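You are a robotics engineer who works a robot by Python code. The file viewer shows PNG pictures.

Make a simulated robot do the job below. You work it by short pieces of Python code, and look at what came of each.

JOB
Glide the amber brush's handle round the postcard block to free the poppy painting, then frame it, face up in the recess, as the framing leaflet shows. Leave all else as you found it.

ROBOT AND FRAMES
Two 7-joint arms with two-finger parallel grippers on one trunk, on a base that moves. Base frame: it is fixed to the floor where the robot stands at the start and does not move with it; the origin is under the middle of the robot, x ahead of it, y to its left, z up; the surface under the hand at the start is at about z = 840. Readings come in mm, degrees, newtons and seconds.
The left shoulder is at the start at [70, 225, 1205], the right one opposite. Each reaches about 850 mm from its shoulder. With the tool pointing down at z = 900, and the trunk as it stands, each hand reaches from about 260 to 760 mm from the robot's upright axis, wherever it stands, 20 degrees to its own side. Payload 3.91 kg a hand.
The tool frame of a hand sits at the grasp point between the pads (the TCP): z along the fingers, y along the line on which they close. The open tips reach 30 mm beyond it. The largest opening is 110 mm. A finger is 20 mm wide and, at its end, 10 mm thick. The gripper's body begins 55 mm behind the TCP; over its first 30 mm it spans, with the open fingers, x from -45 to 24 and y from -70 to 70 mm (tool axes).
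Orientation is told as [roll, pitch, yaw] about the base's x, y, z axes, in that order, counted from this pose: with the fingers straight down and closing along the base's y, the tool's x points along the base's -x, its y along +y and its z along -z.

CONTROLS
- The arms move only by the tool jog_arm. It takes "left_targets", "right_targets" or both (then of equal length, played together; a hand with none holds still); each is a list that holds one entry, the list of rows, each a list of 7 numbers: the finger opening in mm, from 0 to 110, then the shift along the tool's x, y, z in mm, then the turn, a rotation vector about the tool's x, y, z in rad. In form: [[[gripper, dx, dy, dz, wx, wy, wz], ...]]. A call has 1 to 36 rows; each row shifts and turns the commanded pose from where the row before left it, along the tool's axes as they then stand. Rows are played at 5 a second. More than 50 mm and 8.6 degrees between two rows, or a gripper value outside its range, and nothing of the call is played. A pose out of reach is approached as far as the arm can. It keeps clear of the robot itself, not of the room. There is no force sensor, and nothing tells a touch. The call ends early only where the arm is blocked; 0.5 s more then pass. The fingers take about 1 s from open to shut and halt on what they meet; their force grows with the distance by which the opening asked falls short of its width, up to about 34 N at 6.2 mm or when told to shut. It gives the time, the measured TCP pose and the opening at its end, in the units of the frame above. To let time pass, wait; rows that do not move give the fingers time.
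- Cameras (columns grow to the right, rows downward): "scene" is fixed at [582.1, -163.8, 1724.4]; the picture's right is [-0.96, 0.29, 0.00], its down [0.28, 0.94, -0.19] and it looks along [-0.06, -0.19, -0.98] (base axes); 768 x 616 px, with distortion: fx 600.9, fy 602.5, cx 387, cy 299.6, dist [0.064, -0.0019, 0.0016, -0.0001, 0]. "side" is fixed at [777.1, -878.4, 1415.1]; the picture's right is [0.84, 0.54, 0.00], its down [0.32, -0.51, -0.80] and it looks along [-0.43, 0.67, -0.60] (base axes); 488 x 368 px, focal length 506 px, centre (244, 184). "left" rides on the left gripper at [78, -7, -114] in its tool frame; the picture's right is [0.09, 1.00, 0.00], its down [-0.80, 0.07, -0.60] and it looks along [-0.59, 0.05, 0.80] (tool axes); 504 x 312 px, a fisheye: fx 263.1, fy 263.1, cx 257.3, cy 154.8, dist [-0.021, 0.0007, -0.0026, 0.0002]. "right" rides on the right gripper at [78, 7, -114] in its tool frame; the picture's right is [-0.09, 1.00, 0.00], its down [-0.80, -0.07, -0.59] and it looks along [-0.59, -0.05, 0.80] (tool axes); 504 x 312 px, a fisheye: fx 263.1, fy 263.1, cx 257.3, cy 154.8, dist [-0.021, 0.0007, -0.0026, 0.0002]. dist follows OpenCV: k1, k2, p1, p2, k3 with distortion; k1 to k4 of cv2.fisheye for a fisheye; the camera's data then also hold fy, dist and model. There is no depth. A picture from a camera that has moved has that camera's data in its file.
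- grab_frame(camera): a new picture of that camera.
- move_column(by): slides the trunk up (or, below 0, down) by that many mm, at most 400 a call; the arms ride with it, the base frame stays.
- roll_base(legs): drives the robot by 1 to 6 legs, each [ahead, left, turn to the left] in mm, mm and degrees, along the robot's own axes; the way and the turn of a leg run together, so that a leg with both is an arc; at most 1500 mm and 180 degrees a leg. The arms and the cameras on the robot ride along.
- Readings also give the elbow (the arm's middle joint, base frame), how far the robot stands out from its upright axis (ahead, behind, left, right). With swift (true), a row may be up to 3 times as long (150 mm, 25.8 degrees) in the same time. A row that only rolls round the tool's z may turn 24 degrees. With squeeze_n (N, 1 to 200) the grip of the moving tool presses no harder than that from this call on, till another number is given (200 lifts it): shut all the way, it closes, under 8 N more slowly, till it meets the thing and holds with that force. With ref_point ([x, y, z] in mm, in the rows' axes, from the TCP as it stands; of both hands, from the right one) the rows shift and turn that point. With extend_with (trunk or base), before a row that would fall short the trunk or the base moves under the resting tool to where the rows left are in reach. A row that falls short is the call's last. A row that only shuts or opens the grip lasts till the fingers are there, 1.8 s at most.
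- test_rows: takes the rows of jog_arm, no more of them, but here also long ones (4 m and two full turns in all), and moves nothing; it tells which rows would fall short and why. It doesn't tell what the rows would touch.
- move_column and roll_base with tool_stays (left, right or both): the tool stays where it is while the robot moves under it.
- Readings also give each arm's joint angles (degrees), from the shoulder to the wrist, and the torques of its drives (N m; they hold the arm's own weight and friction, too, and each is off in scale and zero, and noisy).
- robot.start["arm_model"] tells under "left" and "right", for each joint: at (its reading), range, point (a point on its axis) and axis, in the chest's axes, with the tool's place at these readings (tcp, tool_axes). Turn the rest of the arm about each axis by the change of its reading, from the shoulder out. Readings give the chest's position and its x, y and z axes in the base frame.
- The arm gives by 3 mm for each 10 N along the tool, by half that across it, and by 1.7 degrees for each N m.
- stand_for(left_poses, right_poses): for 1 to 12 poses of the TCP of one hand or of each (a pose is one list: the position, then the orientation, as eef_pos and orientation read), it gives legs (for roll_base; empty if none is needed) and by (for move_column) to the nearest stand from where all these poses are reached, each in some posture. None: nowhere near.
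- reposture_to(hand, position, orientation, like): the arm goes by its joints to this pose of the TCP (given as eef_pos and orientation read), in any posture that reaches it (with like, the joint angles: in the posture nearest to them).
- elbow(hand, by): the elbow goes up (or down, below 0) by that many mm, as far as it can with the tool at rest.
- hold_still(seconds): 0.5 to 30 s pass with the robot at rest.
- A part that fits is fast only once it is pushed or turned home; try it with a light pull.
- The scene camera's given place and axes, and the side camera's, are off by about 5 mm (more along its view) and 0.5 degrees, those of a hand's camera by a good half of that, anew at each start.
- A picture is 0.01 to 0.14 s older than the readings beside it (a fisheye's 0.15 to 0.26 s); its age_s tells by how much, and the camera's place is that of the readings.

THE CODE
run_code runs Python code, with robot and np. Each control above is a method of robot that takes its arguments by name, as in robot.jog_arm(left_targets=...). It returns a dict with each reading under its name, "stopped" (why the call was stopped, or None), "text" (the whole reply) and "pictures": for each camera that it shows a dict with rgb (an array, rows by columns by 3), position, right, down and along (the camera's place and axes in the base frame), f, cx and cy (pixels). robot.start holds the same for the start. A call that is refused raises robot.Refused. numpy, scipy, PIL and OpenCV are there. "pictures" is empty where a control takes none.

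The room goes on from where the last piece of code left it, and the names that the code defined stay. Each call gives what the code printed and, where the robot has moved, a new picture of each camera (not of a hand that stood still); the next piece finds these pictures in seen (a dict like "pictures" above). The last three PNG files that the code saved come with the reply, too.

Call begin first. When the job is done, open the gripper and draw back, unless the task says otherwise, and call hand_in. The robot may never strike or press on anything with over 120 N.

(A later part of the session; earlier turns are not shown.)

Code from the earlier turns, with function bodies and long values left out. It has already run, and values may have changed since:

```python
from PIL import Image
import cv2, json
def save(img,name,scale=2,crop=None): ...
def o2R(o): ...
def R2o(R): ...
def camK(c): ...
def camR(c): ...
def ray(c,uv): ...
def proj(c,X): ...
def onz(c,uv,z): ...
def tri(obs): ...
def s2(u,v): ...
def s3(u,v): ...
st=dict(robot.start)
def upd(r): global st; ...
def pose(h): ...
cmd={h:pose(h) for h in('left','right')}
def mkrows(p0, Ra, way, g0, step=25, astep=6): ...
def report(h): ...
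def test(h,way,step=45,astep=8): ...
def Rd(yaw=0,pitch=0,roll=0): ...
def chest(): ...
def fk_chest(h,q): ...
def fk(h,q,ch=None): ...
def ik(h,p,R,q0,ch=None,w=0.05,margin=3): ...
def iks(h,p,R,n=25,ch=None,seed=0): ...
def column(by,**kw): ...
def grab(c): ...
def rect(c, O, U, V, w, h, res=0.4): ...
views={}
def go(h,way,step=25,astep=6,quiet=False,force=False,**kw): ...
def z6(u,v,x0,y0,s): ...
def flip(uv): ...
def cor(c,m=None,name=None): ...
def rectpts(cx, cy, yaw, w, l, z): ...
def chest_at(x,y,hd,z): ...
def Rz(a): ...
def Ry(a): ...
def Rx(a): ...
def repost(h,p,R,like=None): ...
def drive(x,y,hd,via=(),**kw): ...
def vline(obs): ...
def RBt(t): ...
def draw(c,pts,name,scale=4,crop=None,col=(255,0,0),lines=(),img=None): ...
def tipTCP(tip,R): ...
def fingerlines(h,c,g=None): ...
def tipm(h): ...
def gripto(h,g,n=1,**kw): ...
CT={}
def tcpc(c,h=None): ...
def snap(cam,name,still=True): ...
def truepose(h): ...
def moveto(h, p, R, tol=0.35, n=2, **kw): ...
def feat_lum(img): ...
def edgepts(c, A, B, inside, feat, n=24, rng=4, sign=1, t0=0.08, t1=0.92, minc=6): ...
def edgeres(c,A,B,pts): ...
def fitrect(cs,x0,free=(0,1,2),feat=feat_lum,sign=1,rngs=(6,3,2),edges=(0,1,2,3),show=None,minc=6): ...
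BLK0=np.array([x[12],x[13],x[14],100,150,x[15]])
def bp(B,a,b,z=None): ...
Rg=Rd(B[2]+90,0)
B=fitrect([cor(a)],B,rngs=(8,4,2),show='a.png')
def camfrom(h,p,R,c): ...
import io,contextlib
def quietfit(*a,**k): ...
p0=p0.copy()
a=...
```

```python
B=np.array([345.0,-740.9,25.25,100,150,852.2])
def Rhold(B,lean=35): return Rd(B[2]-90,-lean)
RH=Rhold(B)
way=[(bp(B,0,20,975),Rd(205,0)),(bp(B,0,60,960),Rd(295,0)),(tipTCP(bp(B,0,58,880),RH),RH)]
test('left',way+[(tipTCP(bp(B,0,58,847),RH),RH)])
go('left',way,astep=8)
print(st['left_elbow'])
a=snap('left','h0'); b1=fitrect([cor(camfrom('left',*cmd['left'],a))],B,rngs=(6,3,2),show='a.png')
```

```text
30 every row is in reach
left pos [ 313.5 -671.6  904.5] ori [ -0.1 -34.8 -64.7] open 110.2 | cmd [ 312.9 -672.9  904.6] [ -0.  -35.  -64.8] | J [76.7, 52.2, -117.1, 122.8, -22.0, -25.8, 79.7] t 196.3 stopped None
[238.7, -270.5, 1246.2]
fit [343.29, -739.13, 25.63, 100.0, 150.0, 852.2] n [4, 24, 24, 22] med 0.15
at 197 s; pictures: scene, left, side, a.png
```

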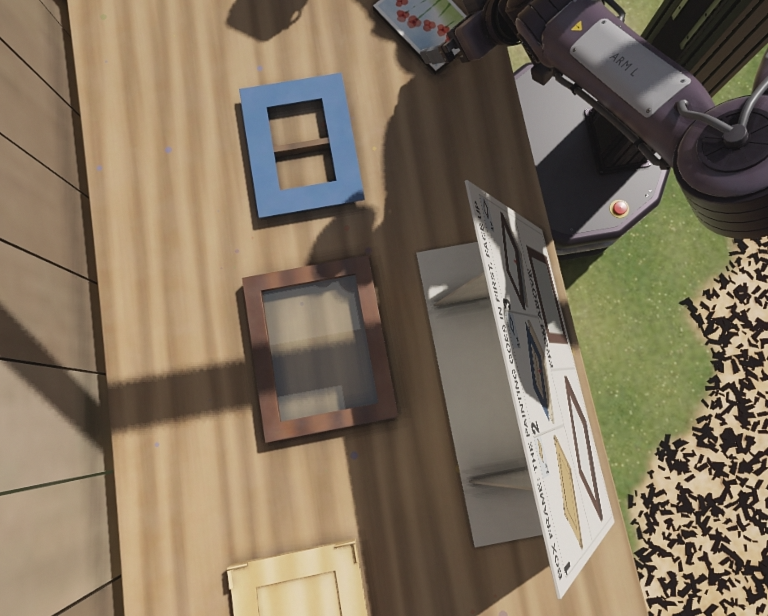

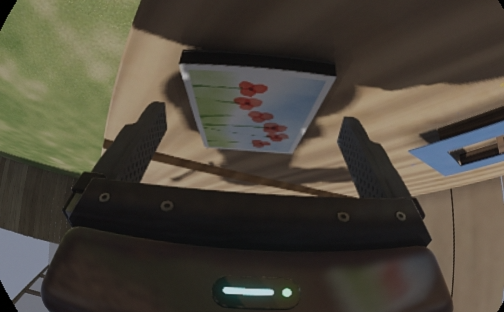

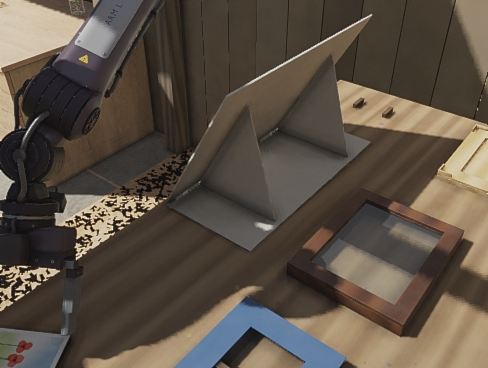

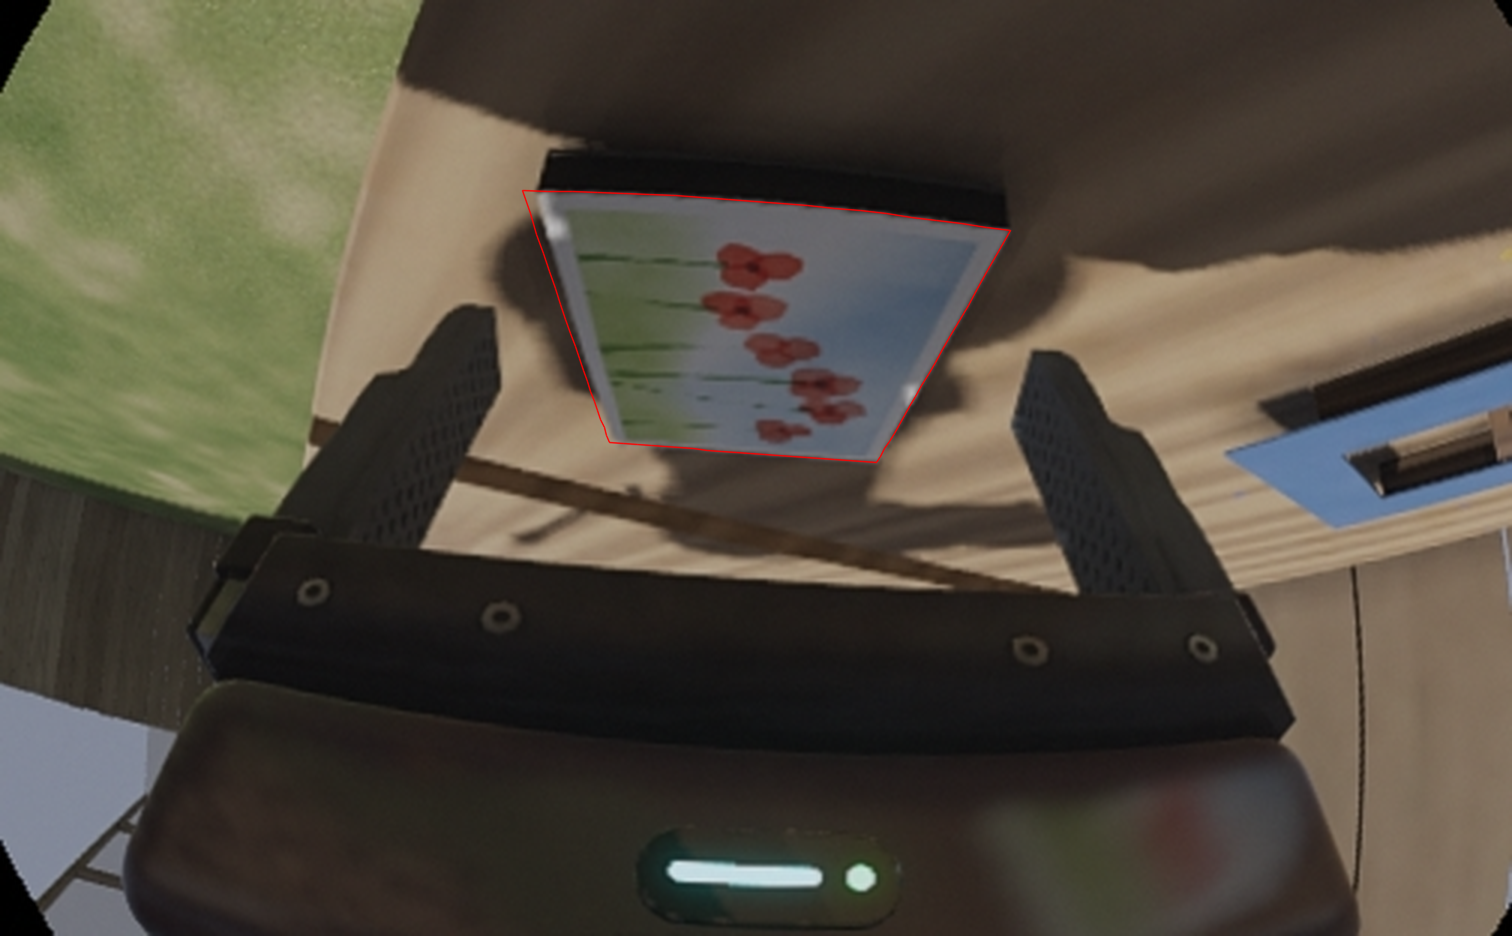

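```python
def feat_w(img): f=img.astype(float); return 2*(f[...,2]-0.62*f[...,0])
b1=fitrect([cor(camfrom('left',*cmd['left'],a))],B,free=(0,1,2,5),feat=feat_w,rngs=(6,3,2))
go('left',[(tipTCP(bp(B,0,58,851),RH),RH)],step=8,quiet=True)
for z in(848,846.5,845.5):
    go('left',[(tipTCP(bp(B,0,58,z),RH),RH)],quiet=True,force=True); print(z,tipm('left'),st['left_joint torques'])
a=snap('left','h1'); b1=fitrect([cor(camfrom('left',*cmd['left'],a))],B,free=(0,1,2,5),feat=feat_w,rngs=(5,3,2),show='a.png')
```

```text
fit [345.38, -741.0, 25.54, 100.0, 150.0, 850.29] n [24, 24, 24, 23] med 0.23
848 [ 321.2 -685.2  849.2] [10.53, 0.97, 6.86, 3.8, 1.22, 0.15, 0.04]
846.5 [ 320.5 -685.4  848.6] [10.59, 1.44, 6.58, 4.04, 1.25, 0.26, 0.01]
845.5 [ 320.5 -685.4  847.4] [10.8, 1.17, 6.88, 3.71, 1.27, 0.09, 0.02]
fit [344.79, -740.65, 25.6, 100.0, 150.0, 850.57] n [24, 24, 24, 24] med 0.25
at 201 s; pictures: scene, left, side, a.png
```

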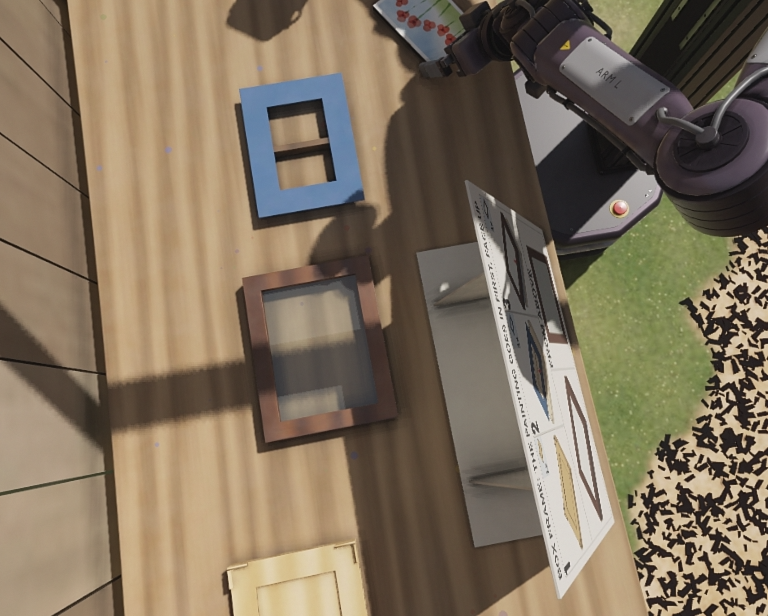

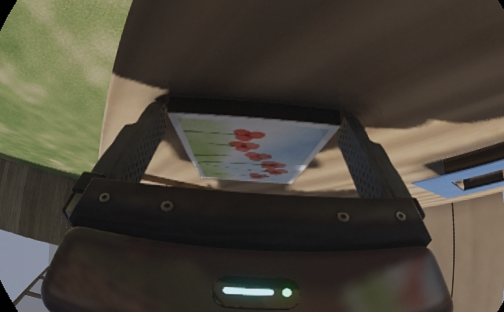

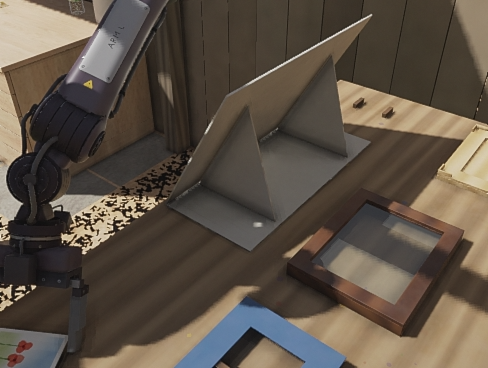

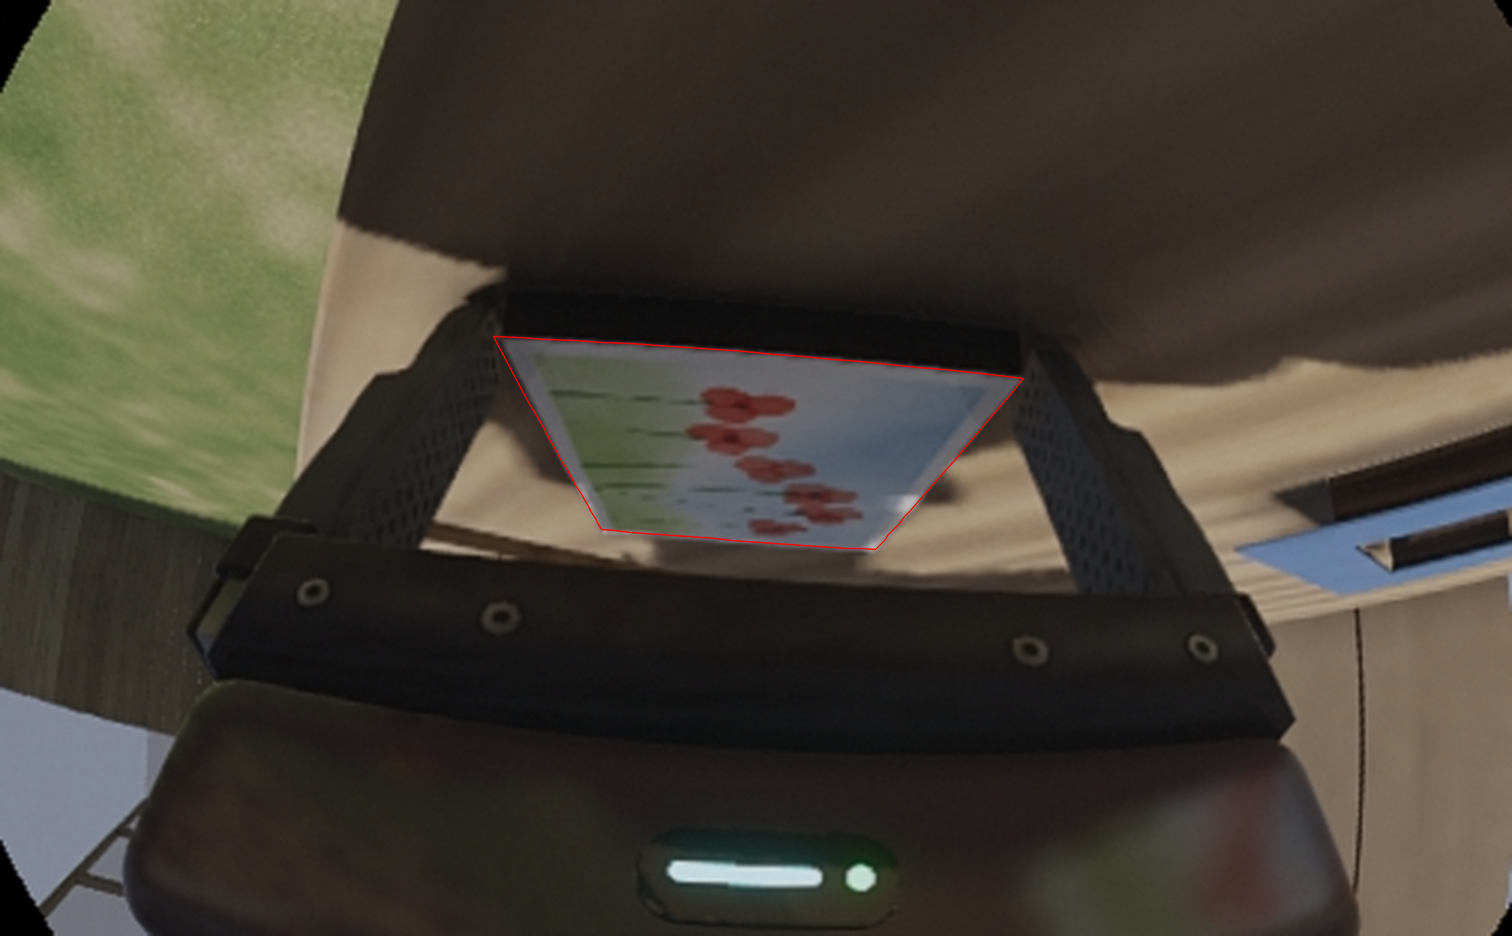

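```python
gripto('left',0,2)
B[2]=25.4
tipT=np.array([-47.5,0,30.3])
def cut(B,a,b,z,hd=0,tilt=6):
    R=Rd(B[2]+hd,tilt); return (bp(B,a,b,z)-R@tipT,R)
way=[([230,-930,960],Rd(40,0)),cut(B,-75,-10,900),cut(B,-62,0,862)]
test('right',way+[cut(B,-40,0,853),cut(B,-40,-65,853),cut(B,-40,-65,853,90),cut(B,40,-65,853,90),cut(B,40,-65,853,180),cut(B,40,10,853,180)],step=100,astep=20)
go('right',way,step=20)
a=snap('left','i0'); b=snap('right','i0r',still=False)
tp=bp(B,-62,0,862)
draw(cor(camfrom('left',*cmd['left'],a)),[tp],'a.png',8,(130,100,300,200))
save(b['rgb'],'b.png',5,(150,80,370,210))
```

```text
left opening 99.3
20 every row is in reach
right pos [ 249.6 -783.4  897.3] ori [ 0.   6.  25.3] open 7.2 | cmd [ 249.2 -786.4  897.1] [ 0.   6.  25.4] | J [91.0, 18.0, -118.2, 111.9, -66.4, -4.1, 150.0] t 206.0 stopped None
at 206 s; pictures: scene, right, left, side, a.png, b.png
```

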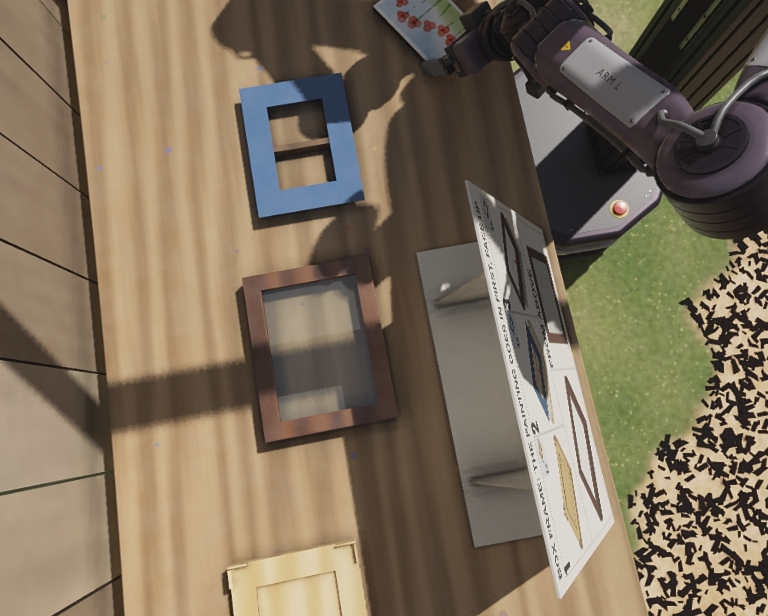

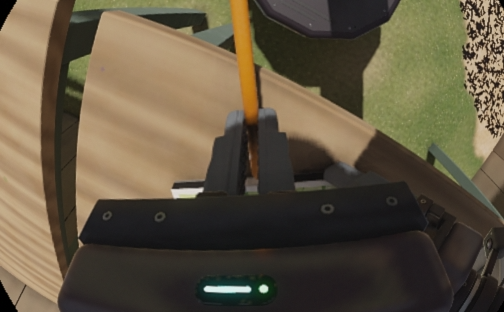

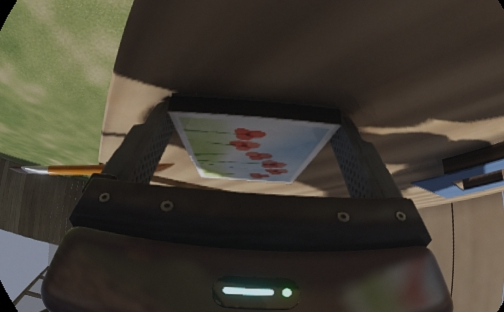

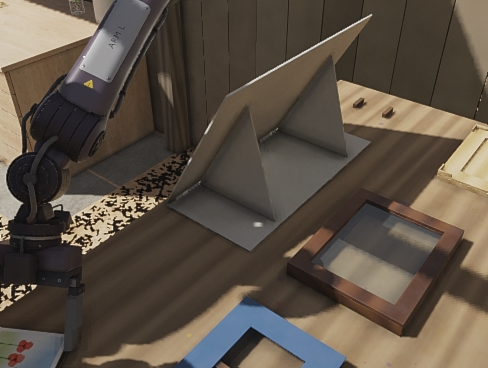

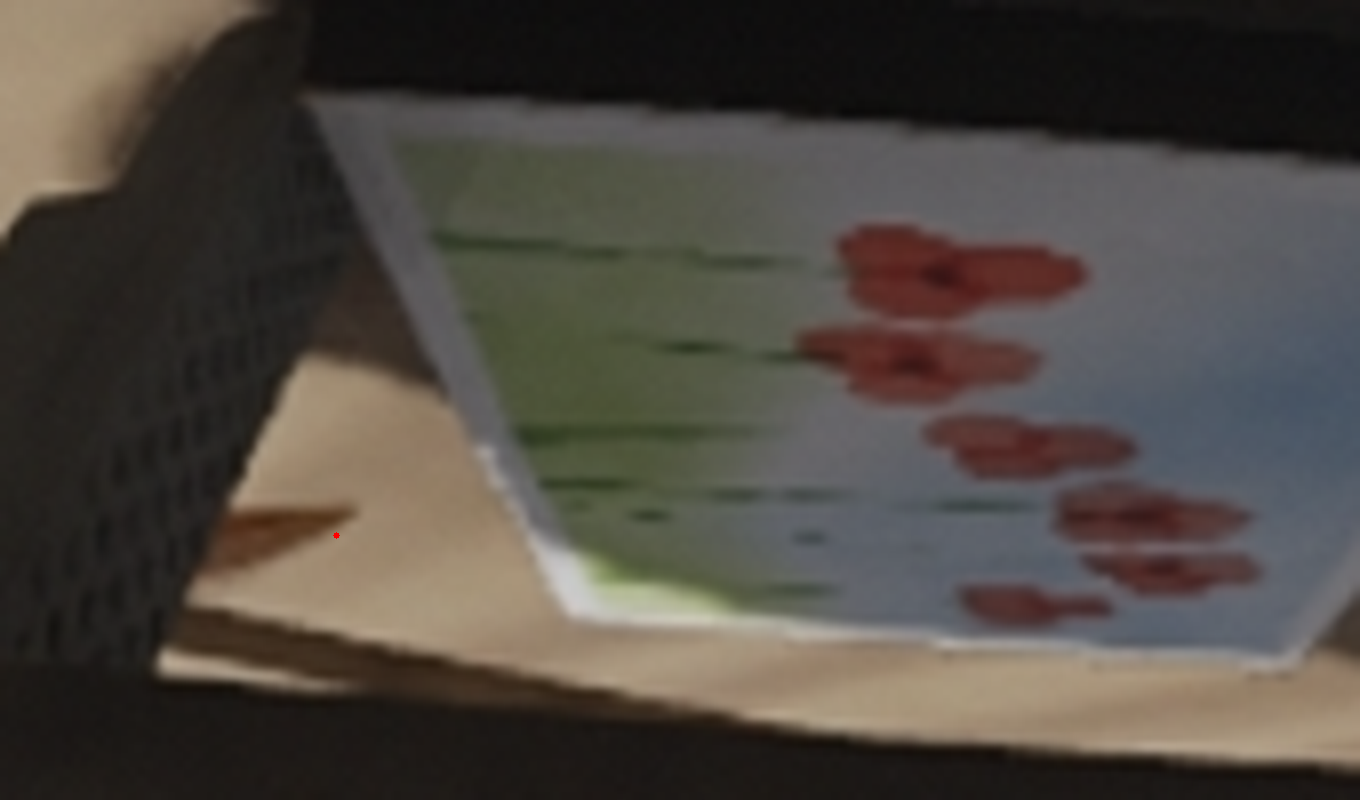

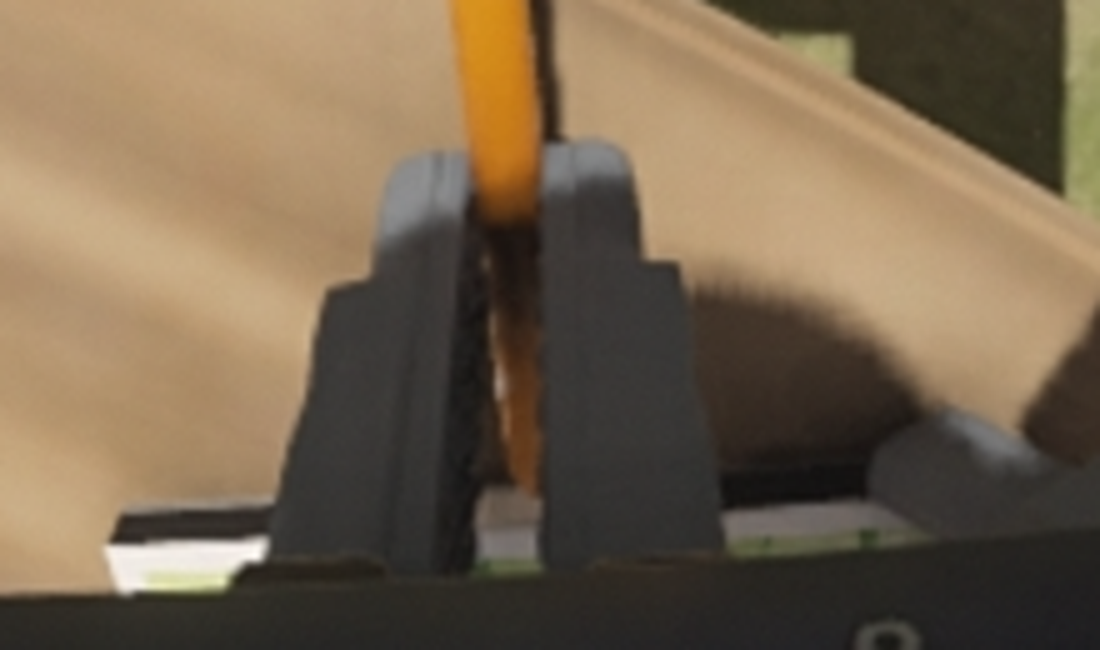

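```python
def shift(A,Bm,box):
    x0,y0,x1,y1=box; a=cv2.cvtColor(A,cv2.COLOR_RGB2GRAY).astype(np.float32); b=cv2.cvtColor(Bm,cv2.COLOR_RGB2GRAY).astype(np.float32)
    W=np.array([[1,0,x0],[0,1,y0]],np.float32)
    cc,W=cv2.findTransformECC(a[y0:y1,x0:x1],b,W,cv2.MOTION_TRANSLATION,(3,100,1e-5),None,1)
    return np.round([W[0,2]-x0,W[1,2]-y0,cc],2).tolist()
A,Bm=views['h1']['rgb'],views['i0']['rgb']
print('mat',shift(A,Bm,(415,170,480,200)),'edge',shift(A,Bm,(95,20,140,70)),'near poppies',shift(A,Bm,(222,126,272,152)),'far poppies',shift(A,Bm,(245,160,292,179)))
def tippx(img,pred,w=14):
    f=img.astype(float); S=(f[...,0]-f[...,2])/(f[...,0]+f[...,2]+10)
    return S
for z in (848,844,843,842,841.2,840.4):
    go('right',[cut(B,-62,0,z)],quiet=True,force=True,step=5)
    a=snap('left','t%.1f'%z); print(z,pose('right')[0]-cmd['right'][0],st['right_joint torques'])
ims=[cv2.resize(views['t%.1f'%z]['rgb'][125:155,150:190],None,fx=10,fy=10,interpolation=cv2.INTER_CUBIC) for z in (848,844,843,842,841.2,840.4)]
Image.fromarray(np.vstack([np.hstack(ims[:3]),np.hstack(ims[3:])])).save('a.png')
```

```text
mat [0.08, -0.09, 0.63] edge [0.81, -0.0, 1.0] near poppies [0.6, -0.85, 0.98] far poppies [0.55, -0.39, 0.94]
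848 [0.6 3.3 0.9] [14.13, 0.06, 7.51, -1.09, 0.01, 0.14, 0.0]
844 [-0.8  2.4 -0.2] [14.16, 0.72, 7.62, -1.09, 0.05, 0.14, -0.03]
843 [-1.   2.1  0.2] [14.05, 0.22, 7.42, -1.09, 0.04, 0.15, -0.03]
842 [-0.2  2.4 -0.3] [14.17, -0.01, 7.46, -1.05, 0.03, 0.12, -0.03]
841.2 [ 0.6  3.3 -0.7] [14.21, 0.41, 7.62, -0.97, 0.04, 0.15, -0.03]
840.4 [0.6 3.2 0. ] [13.37, 0.74, 7.04, -0.89, 0.14, 0.09, 0.04]
at 213 s; pictures: scene, right, side, a.png
```

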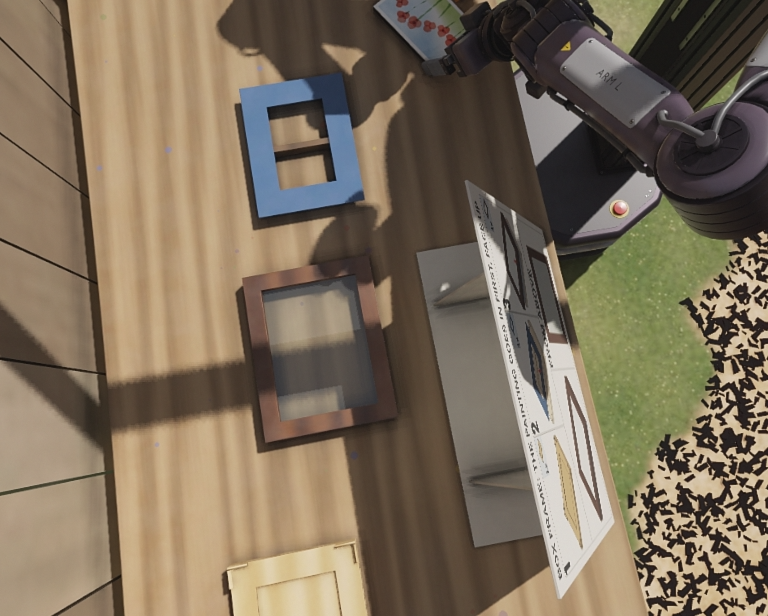

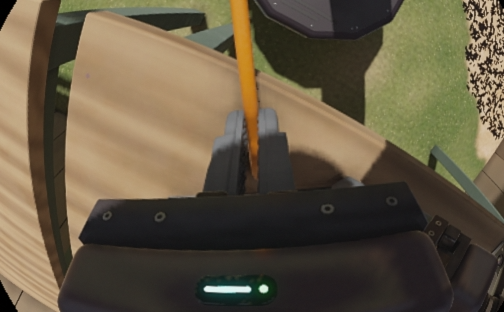

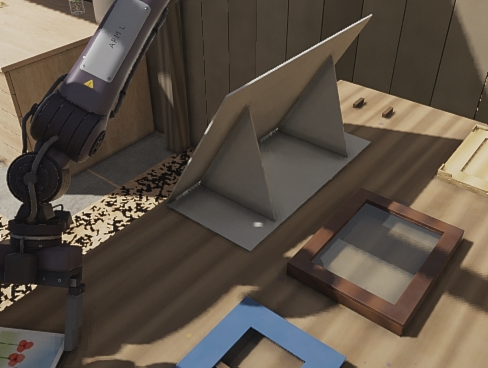

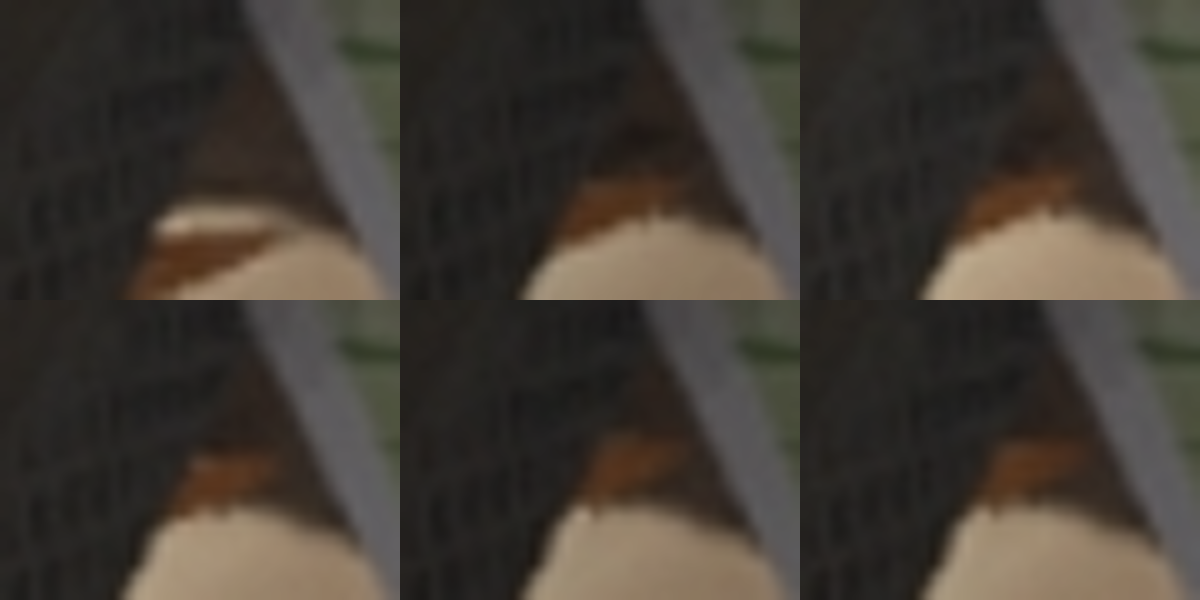

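```python
def toB(B,X): X=np.atleast_2d(X); v=(X-[B[0],B[1],0])@Rz(B[2]); return v
cR=cor(camfrom('right',*cut(B,-62,0,862),views['i0r']))
print(toB(B,onz(cR,[z6(105,544,150,80,5),z6(260,536,150,80,5),z6(735,511,150,80,5),z6(860,502,150,80,5)],853.2)))
go('right',[cut(B,-62,0,858)],quiet=True,force=True,step=5)
go('right',[cut(B,-54,0,853.8)],quiet=True,force=True,step=4)
def look(tag,a_,b_,z,crop=(140,110,260,190),sc=10):
    a=snap('left',tag); b=snap('right',tag+'r',still=False)
    A=cv2.resize(a['rgb'][crop[1]:crop[3],crop[0]:crop[2]],None,fx=sc,fy=sc,interpolation=cv2.INTER_CUBIC)
    Image.fromarray(np.clip(255*(A/255.)**0.7,0,255).astype(np.uint8)).save('a.png')
    A=cv2.resize(b['rgb'][135:200,150:350],None,fx=7,fy=7,interpolation=cv2.INTER_CUBIC)
    Image.fromarray(np.clip(255*(A/255.)**0.7,0,255).astype(np.uint8)).save('b.png')
    print(st['right_joint torques'],st['left_joint torques'],pose('right')[0]-cmd['right'][0])
look('i1',-54,0,853.8)
cR=cor(camfrom('right',*cmd['right'],views['i1r']))
```

```text
[[-51.3 -74.8 853.2]
 [-51.5 -47.3 853.2]
 [-50.6  29.1 853.2]
 [-50.3  49.4 853.2]]
[14.49, 0.79, 7.68, -1.23, 0.03, 0.14, -0.05] [10.04, 1.46, 6.42, 3.63, 1.11, 0.2, 0.06] [ 0.3  2.5 -1.2]
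at 216 s; pictures: scene, right, side, a.png, b.png
```

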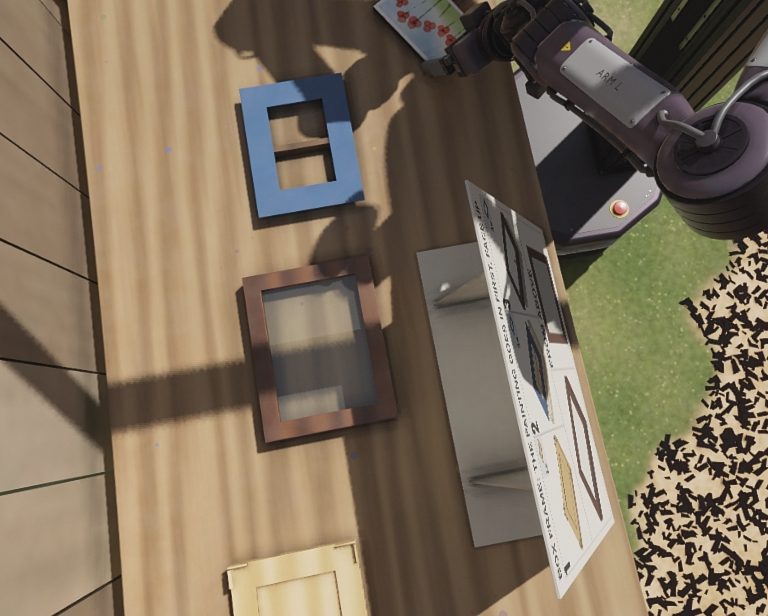

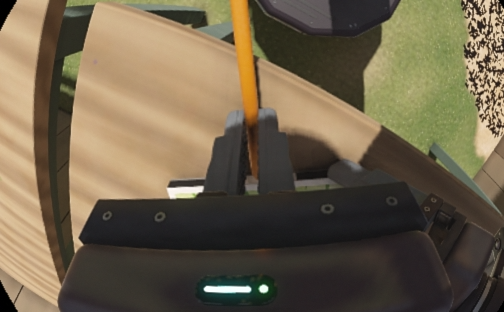

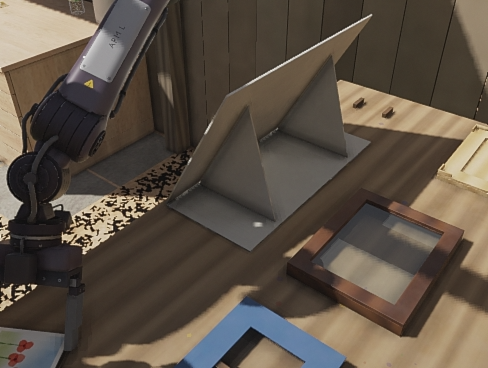

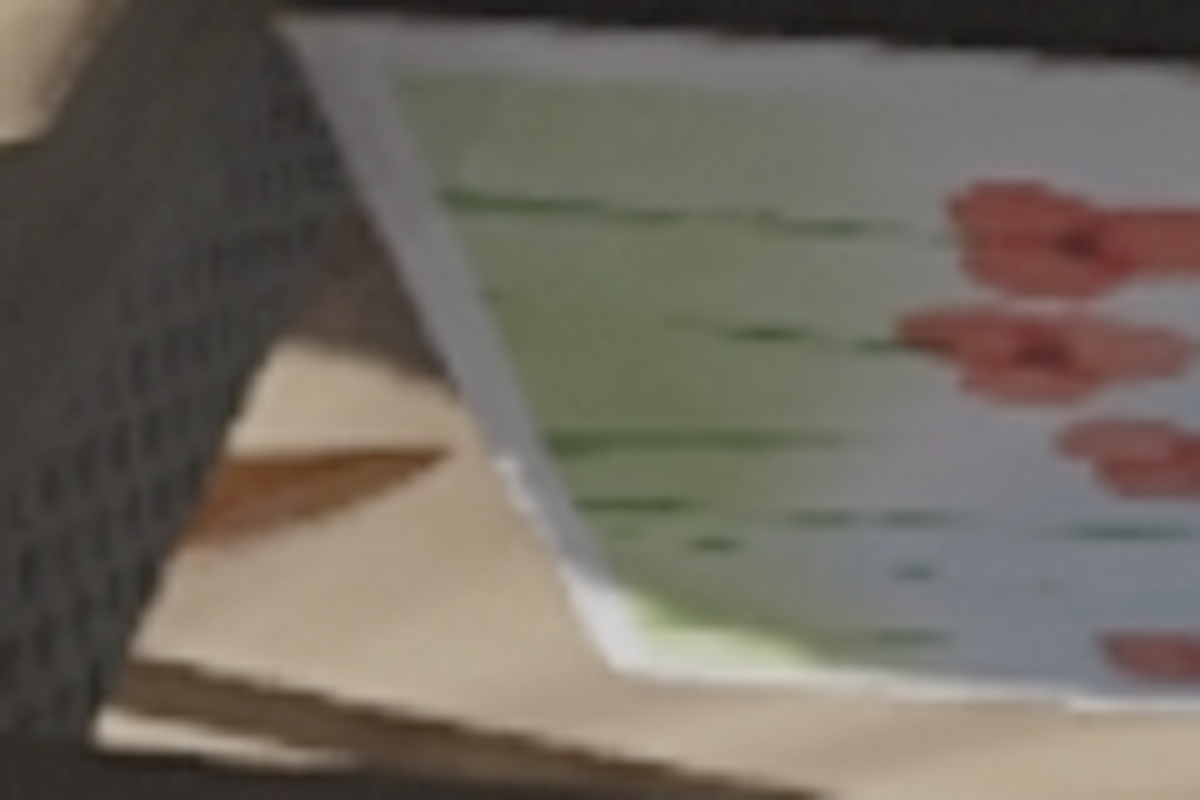

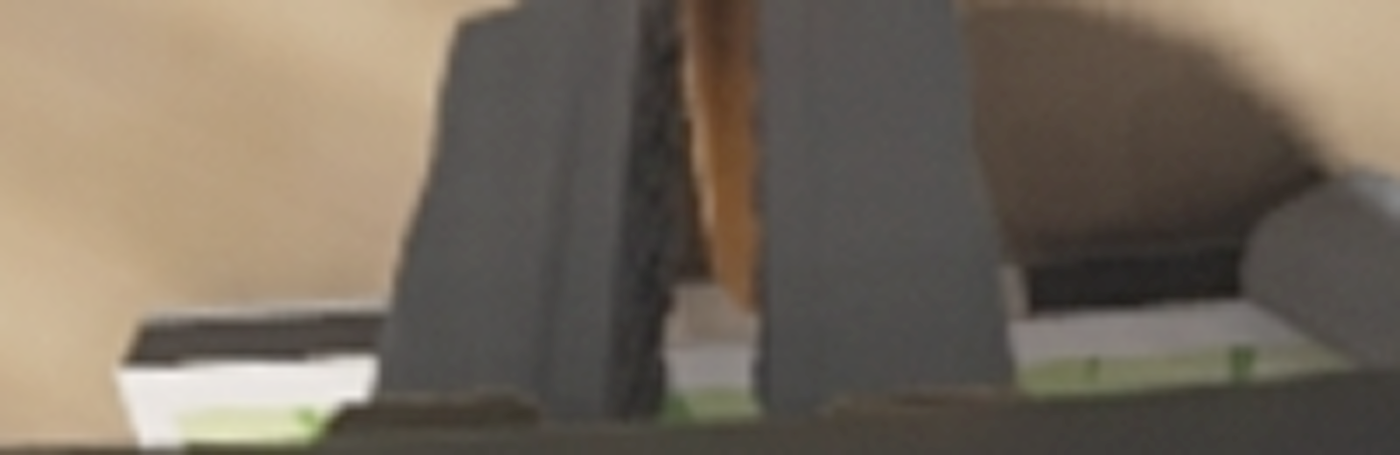

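```python
for a_ in(-51.5,-49.5,-47.5):
    go('right',[cut(B,a_,0,853.8)],quiet=True,force=True); print(a_,st['right_joint torques'],st['left_joint torques'])
look('i2',-47.5,0,853.8)
```

```text
-51.5 [13.96, -0.08, 7.72, -1.04, -0.01, 0.09, 0.03] [10.28, 1.24, 6.08, 3.34, 0.67, 0.32, 0.16]
-49.5 [14.6, 0.88, 7.58, -1.01, 0.11, 0.13, -0.04] [10.52, 1.43, 5.76, 3.72, 1.02, -0.05, 0.01]
-47.5 [14.45, -0.24, 7.83, -1.25, -0.07, 0.15, -0.01] [10.22, 1.24, 6.14, 3.81, 1.07, 0.11, -0.03]
[14.31, 0.33, 7.85, -1.36, 0.05, 0.14, -0.03] [10.24, 0.55, 6.4, 3.44, 0.95, 0.14, 0.06] [ 1.8  1.7 -1. ]
at 218 s; pictures: scene, right, side, a.png, b.png
```

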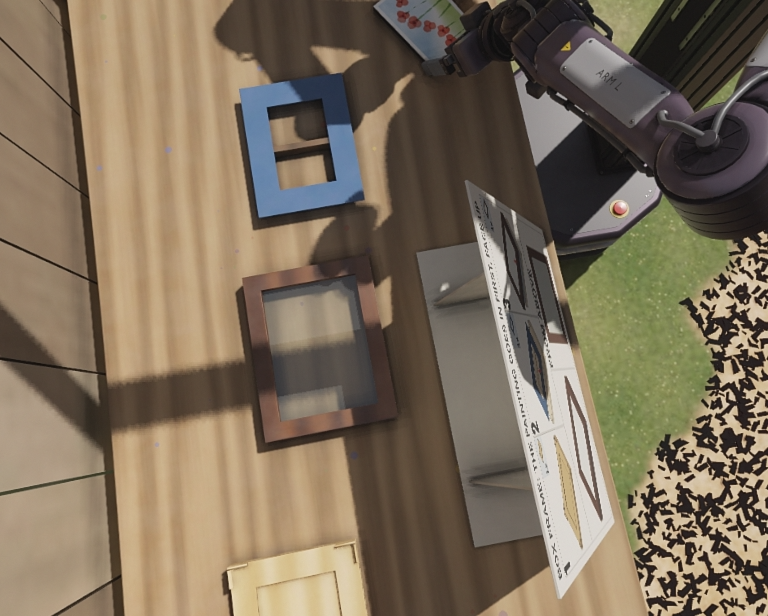

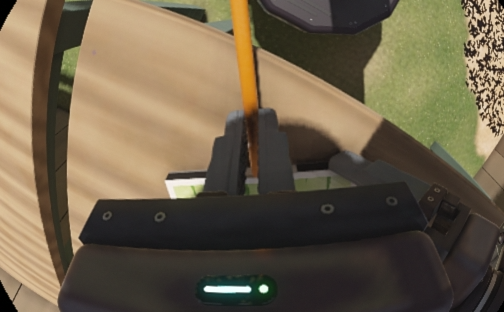

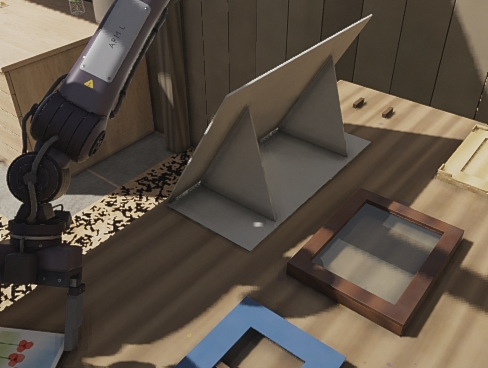

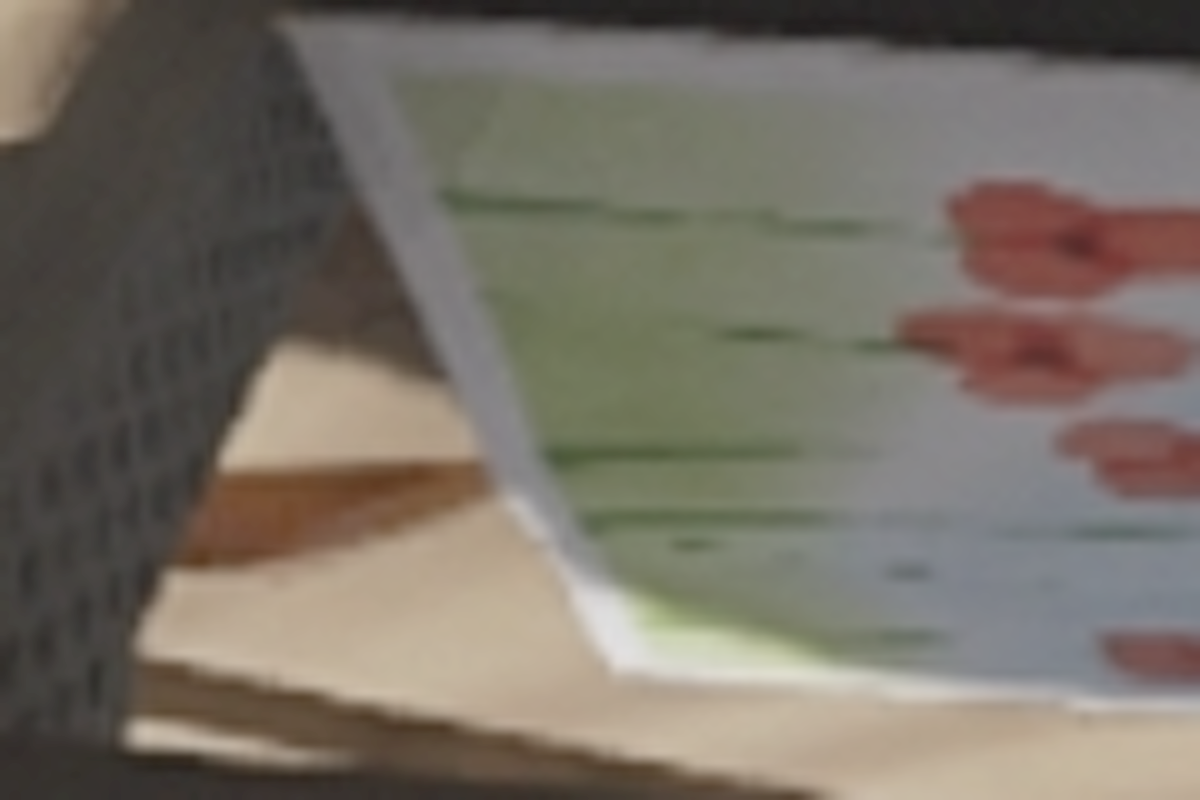

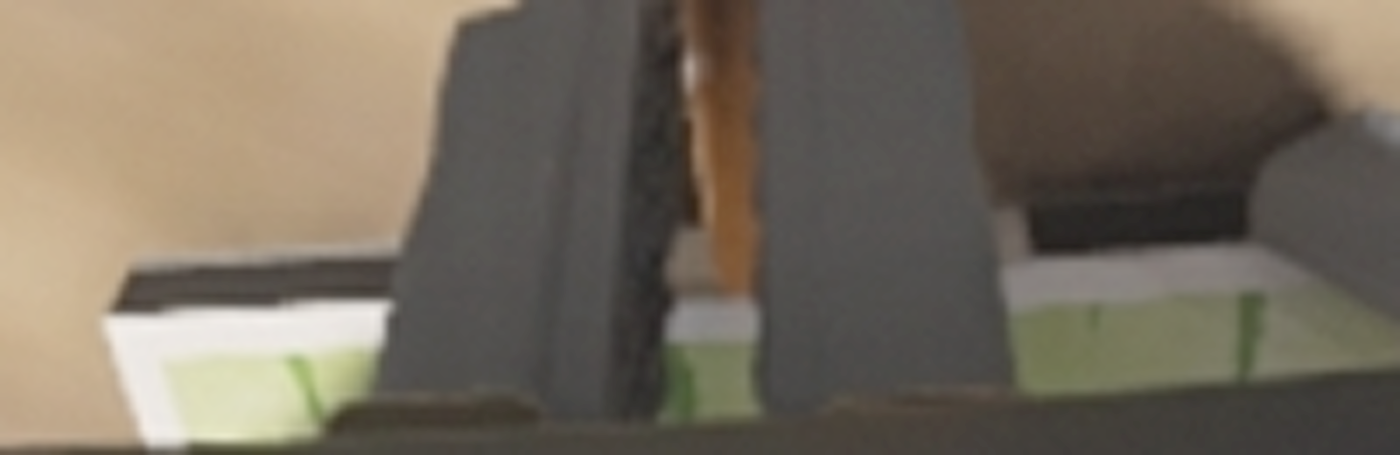

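```python
go('right',[cut(B,-45,0,853.3),cut(B,-42,0,853.0)],quiet=True,force=True,step=2); print(st['right_joint torques'],st['left_joint torques'])
for b_ in(-12,-22,-30,-38):
    go('right',[cut(B,-42,b_,853.0)],quiet=True,force=True,step=3); print(b_,st['right_joint torques'],st['left_joint torques'],pose('right')[0]-cmd['right'][0])
look('i3',-42,-38,853)
```

```text
[14.19, -0.17, 7.79, -1.97, 0.14, 0.04, -0.05] [10.03, 1.05, 5.92, 4.23, 0.63, 0.25, 0.15]
-12 [14.35, -0.26, 7.67, -1.67, -0.07, 0.22, 0.03] [9.9, 1.18, 5.51, 4.35, 0.63, 0.43, 0.07] [0.2 1.8 0.1]
-22 [15.28, 0.55, 7.72, -1.14, -0.05, 0.2, 0.01] [9.75, 0.73, 5.62, 3.85, 0.72, 0.37, 0.01] [-0.3  2.1  0.1]
-30 [14.21, 0.17, 7.32, -1.58, 0.09, 0.02, -0.02] [9.8, 1.07, 5.63, 3.6, 1.07, 0.11, -0.17] [-0.   0.9 -0.7]
-38 [14.97, 1.03, 6.69, -2.08, -0.1, 0.13, -0.04] [10.84, 1.34, 5.97, 4.0, 0.53, 0.28, 0.18] [-0.6  2.  -0.8]
[14.2, -0.19, 7.21, -1.73, -0.07, 0.06, 0.02] [9.65, 1.51, 6.19, 3.87, 0.87, 0.24, 0.0] [-0.6  1.8 -0.8]
at 224 s; pictures: scene, right, side, a.png, b.png
```

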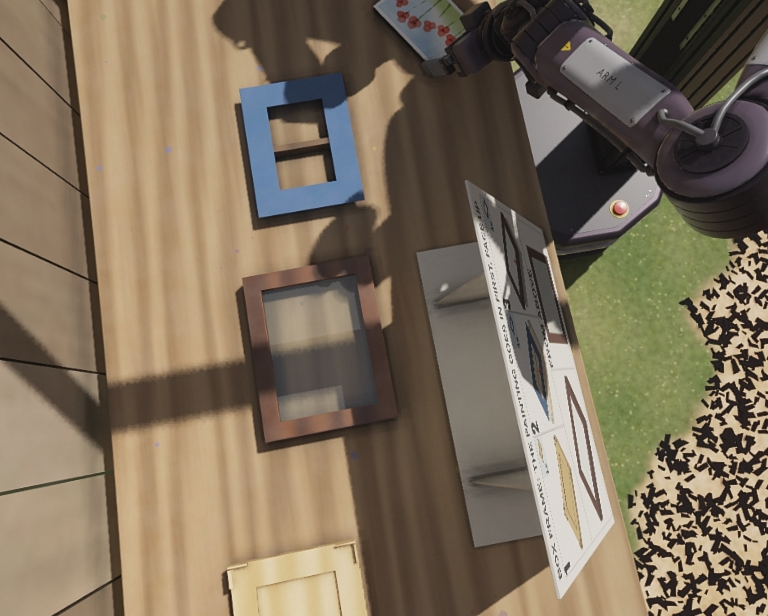

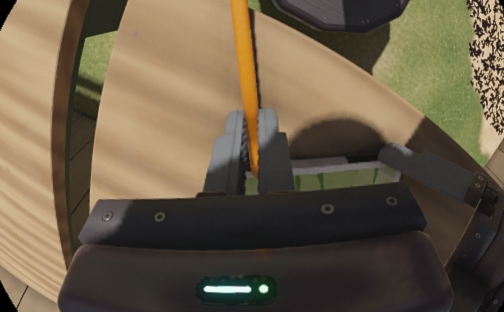

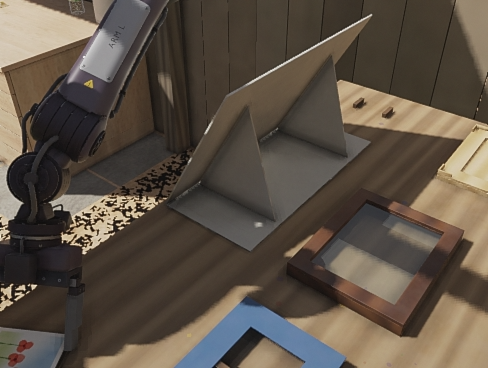

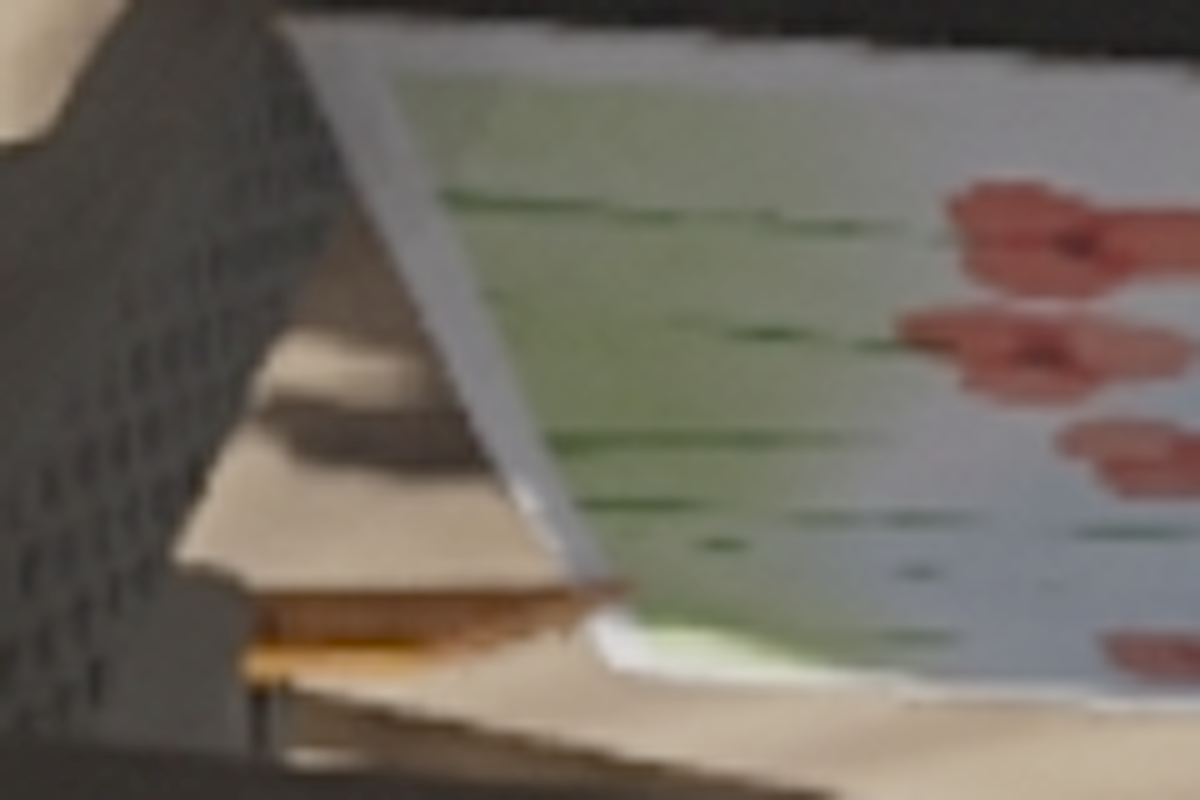

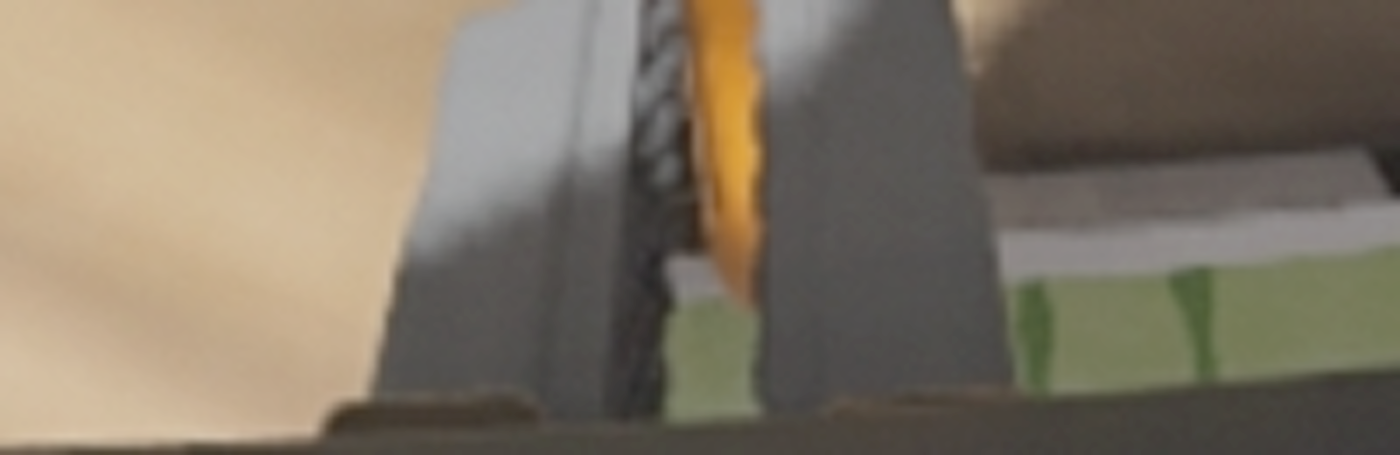

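```python
cL=cor(camfrom('left',*cmd['left'],views['i3']))
BL=fitrect([cL],[344.8,-740.7,25.5,100,150,850.5],free=(0,1,2,5),feat=feat_w,rngs=(4,2,2))
def onb(c,Bx,uv,b):
    d=ray(c,uv)[0]; o=toB(Bx,c['position'])[0]; dd=Rz(Bx[2]).T@d; t=(b-o[1])/dd[1]; X=o+t*dd; X[2]-=Bx[5]; return np.round(X,2).tolist()
print('i1',onb(cL,BL,z6(455,452,140,110,10),0),'i3',onb(cL,BL,z6(637,588,140,110,10),-38))
def tq(n=3):
    return np.round(np.mean([upd(robot.hold_still(seconds=0.5))['right_joint torques'] for i in range(n)],0),2).tolist()
for z in(853.0,852.4,851.8,851.2):
    go('right',[cut(B,-42,-38,z)],quiet=True,force=True); print(z,tq()); a=snap('left','p%.1f'%z,still=False)
ims=[cv2.resize(views['p%.1f'%z]['rgb'][155:185,160:220],None,fx=10,fy=10,interpolation=cv2.INTER_CUBIC) for z in (853.0,852.4,851.8,851.2)]
Image.fromarray(np.vstack([np.hstack(ims[:2]),np.hstack(ims[2:])])).save('a.png')
go('right',[cut(B,-42,-38,855)],quiet=True,force=True)
```

```text
fit [345.18, -740.56, 25.52, 100.0, 150.0, 849.93] n [24, 24, 24, 24] med 0.28
i1 [-52.28, 0.0, 1.24] i3 [-41.8, -38.0, 1.41]
853.0 [14.38, 0.23, 7.18, -1.55, 0.06, 0.15, -0.04]
852.4 [14.28, 0.38, 7.29, -1.6, 0.03, 0.14, -0.04]
851.8 [13.9, 0.08, 7.13, -1.82, 0.34, 0.11, -0.07]
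851.2 [13.65, 0.16, 6.76, -1.74, 0.05, 0.14, -0.03]
at 232 s; pictures: scene, side, a.png
```

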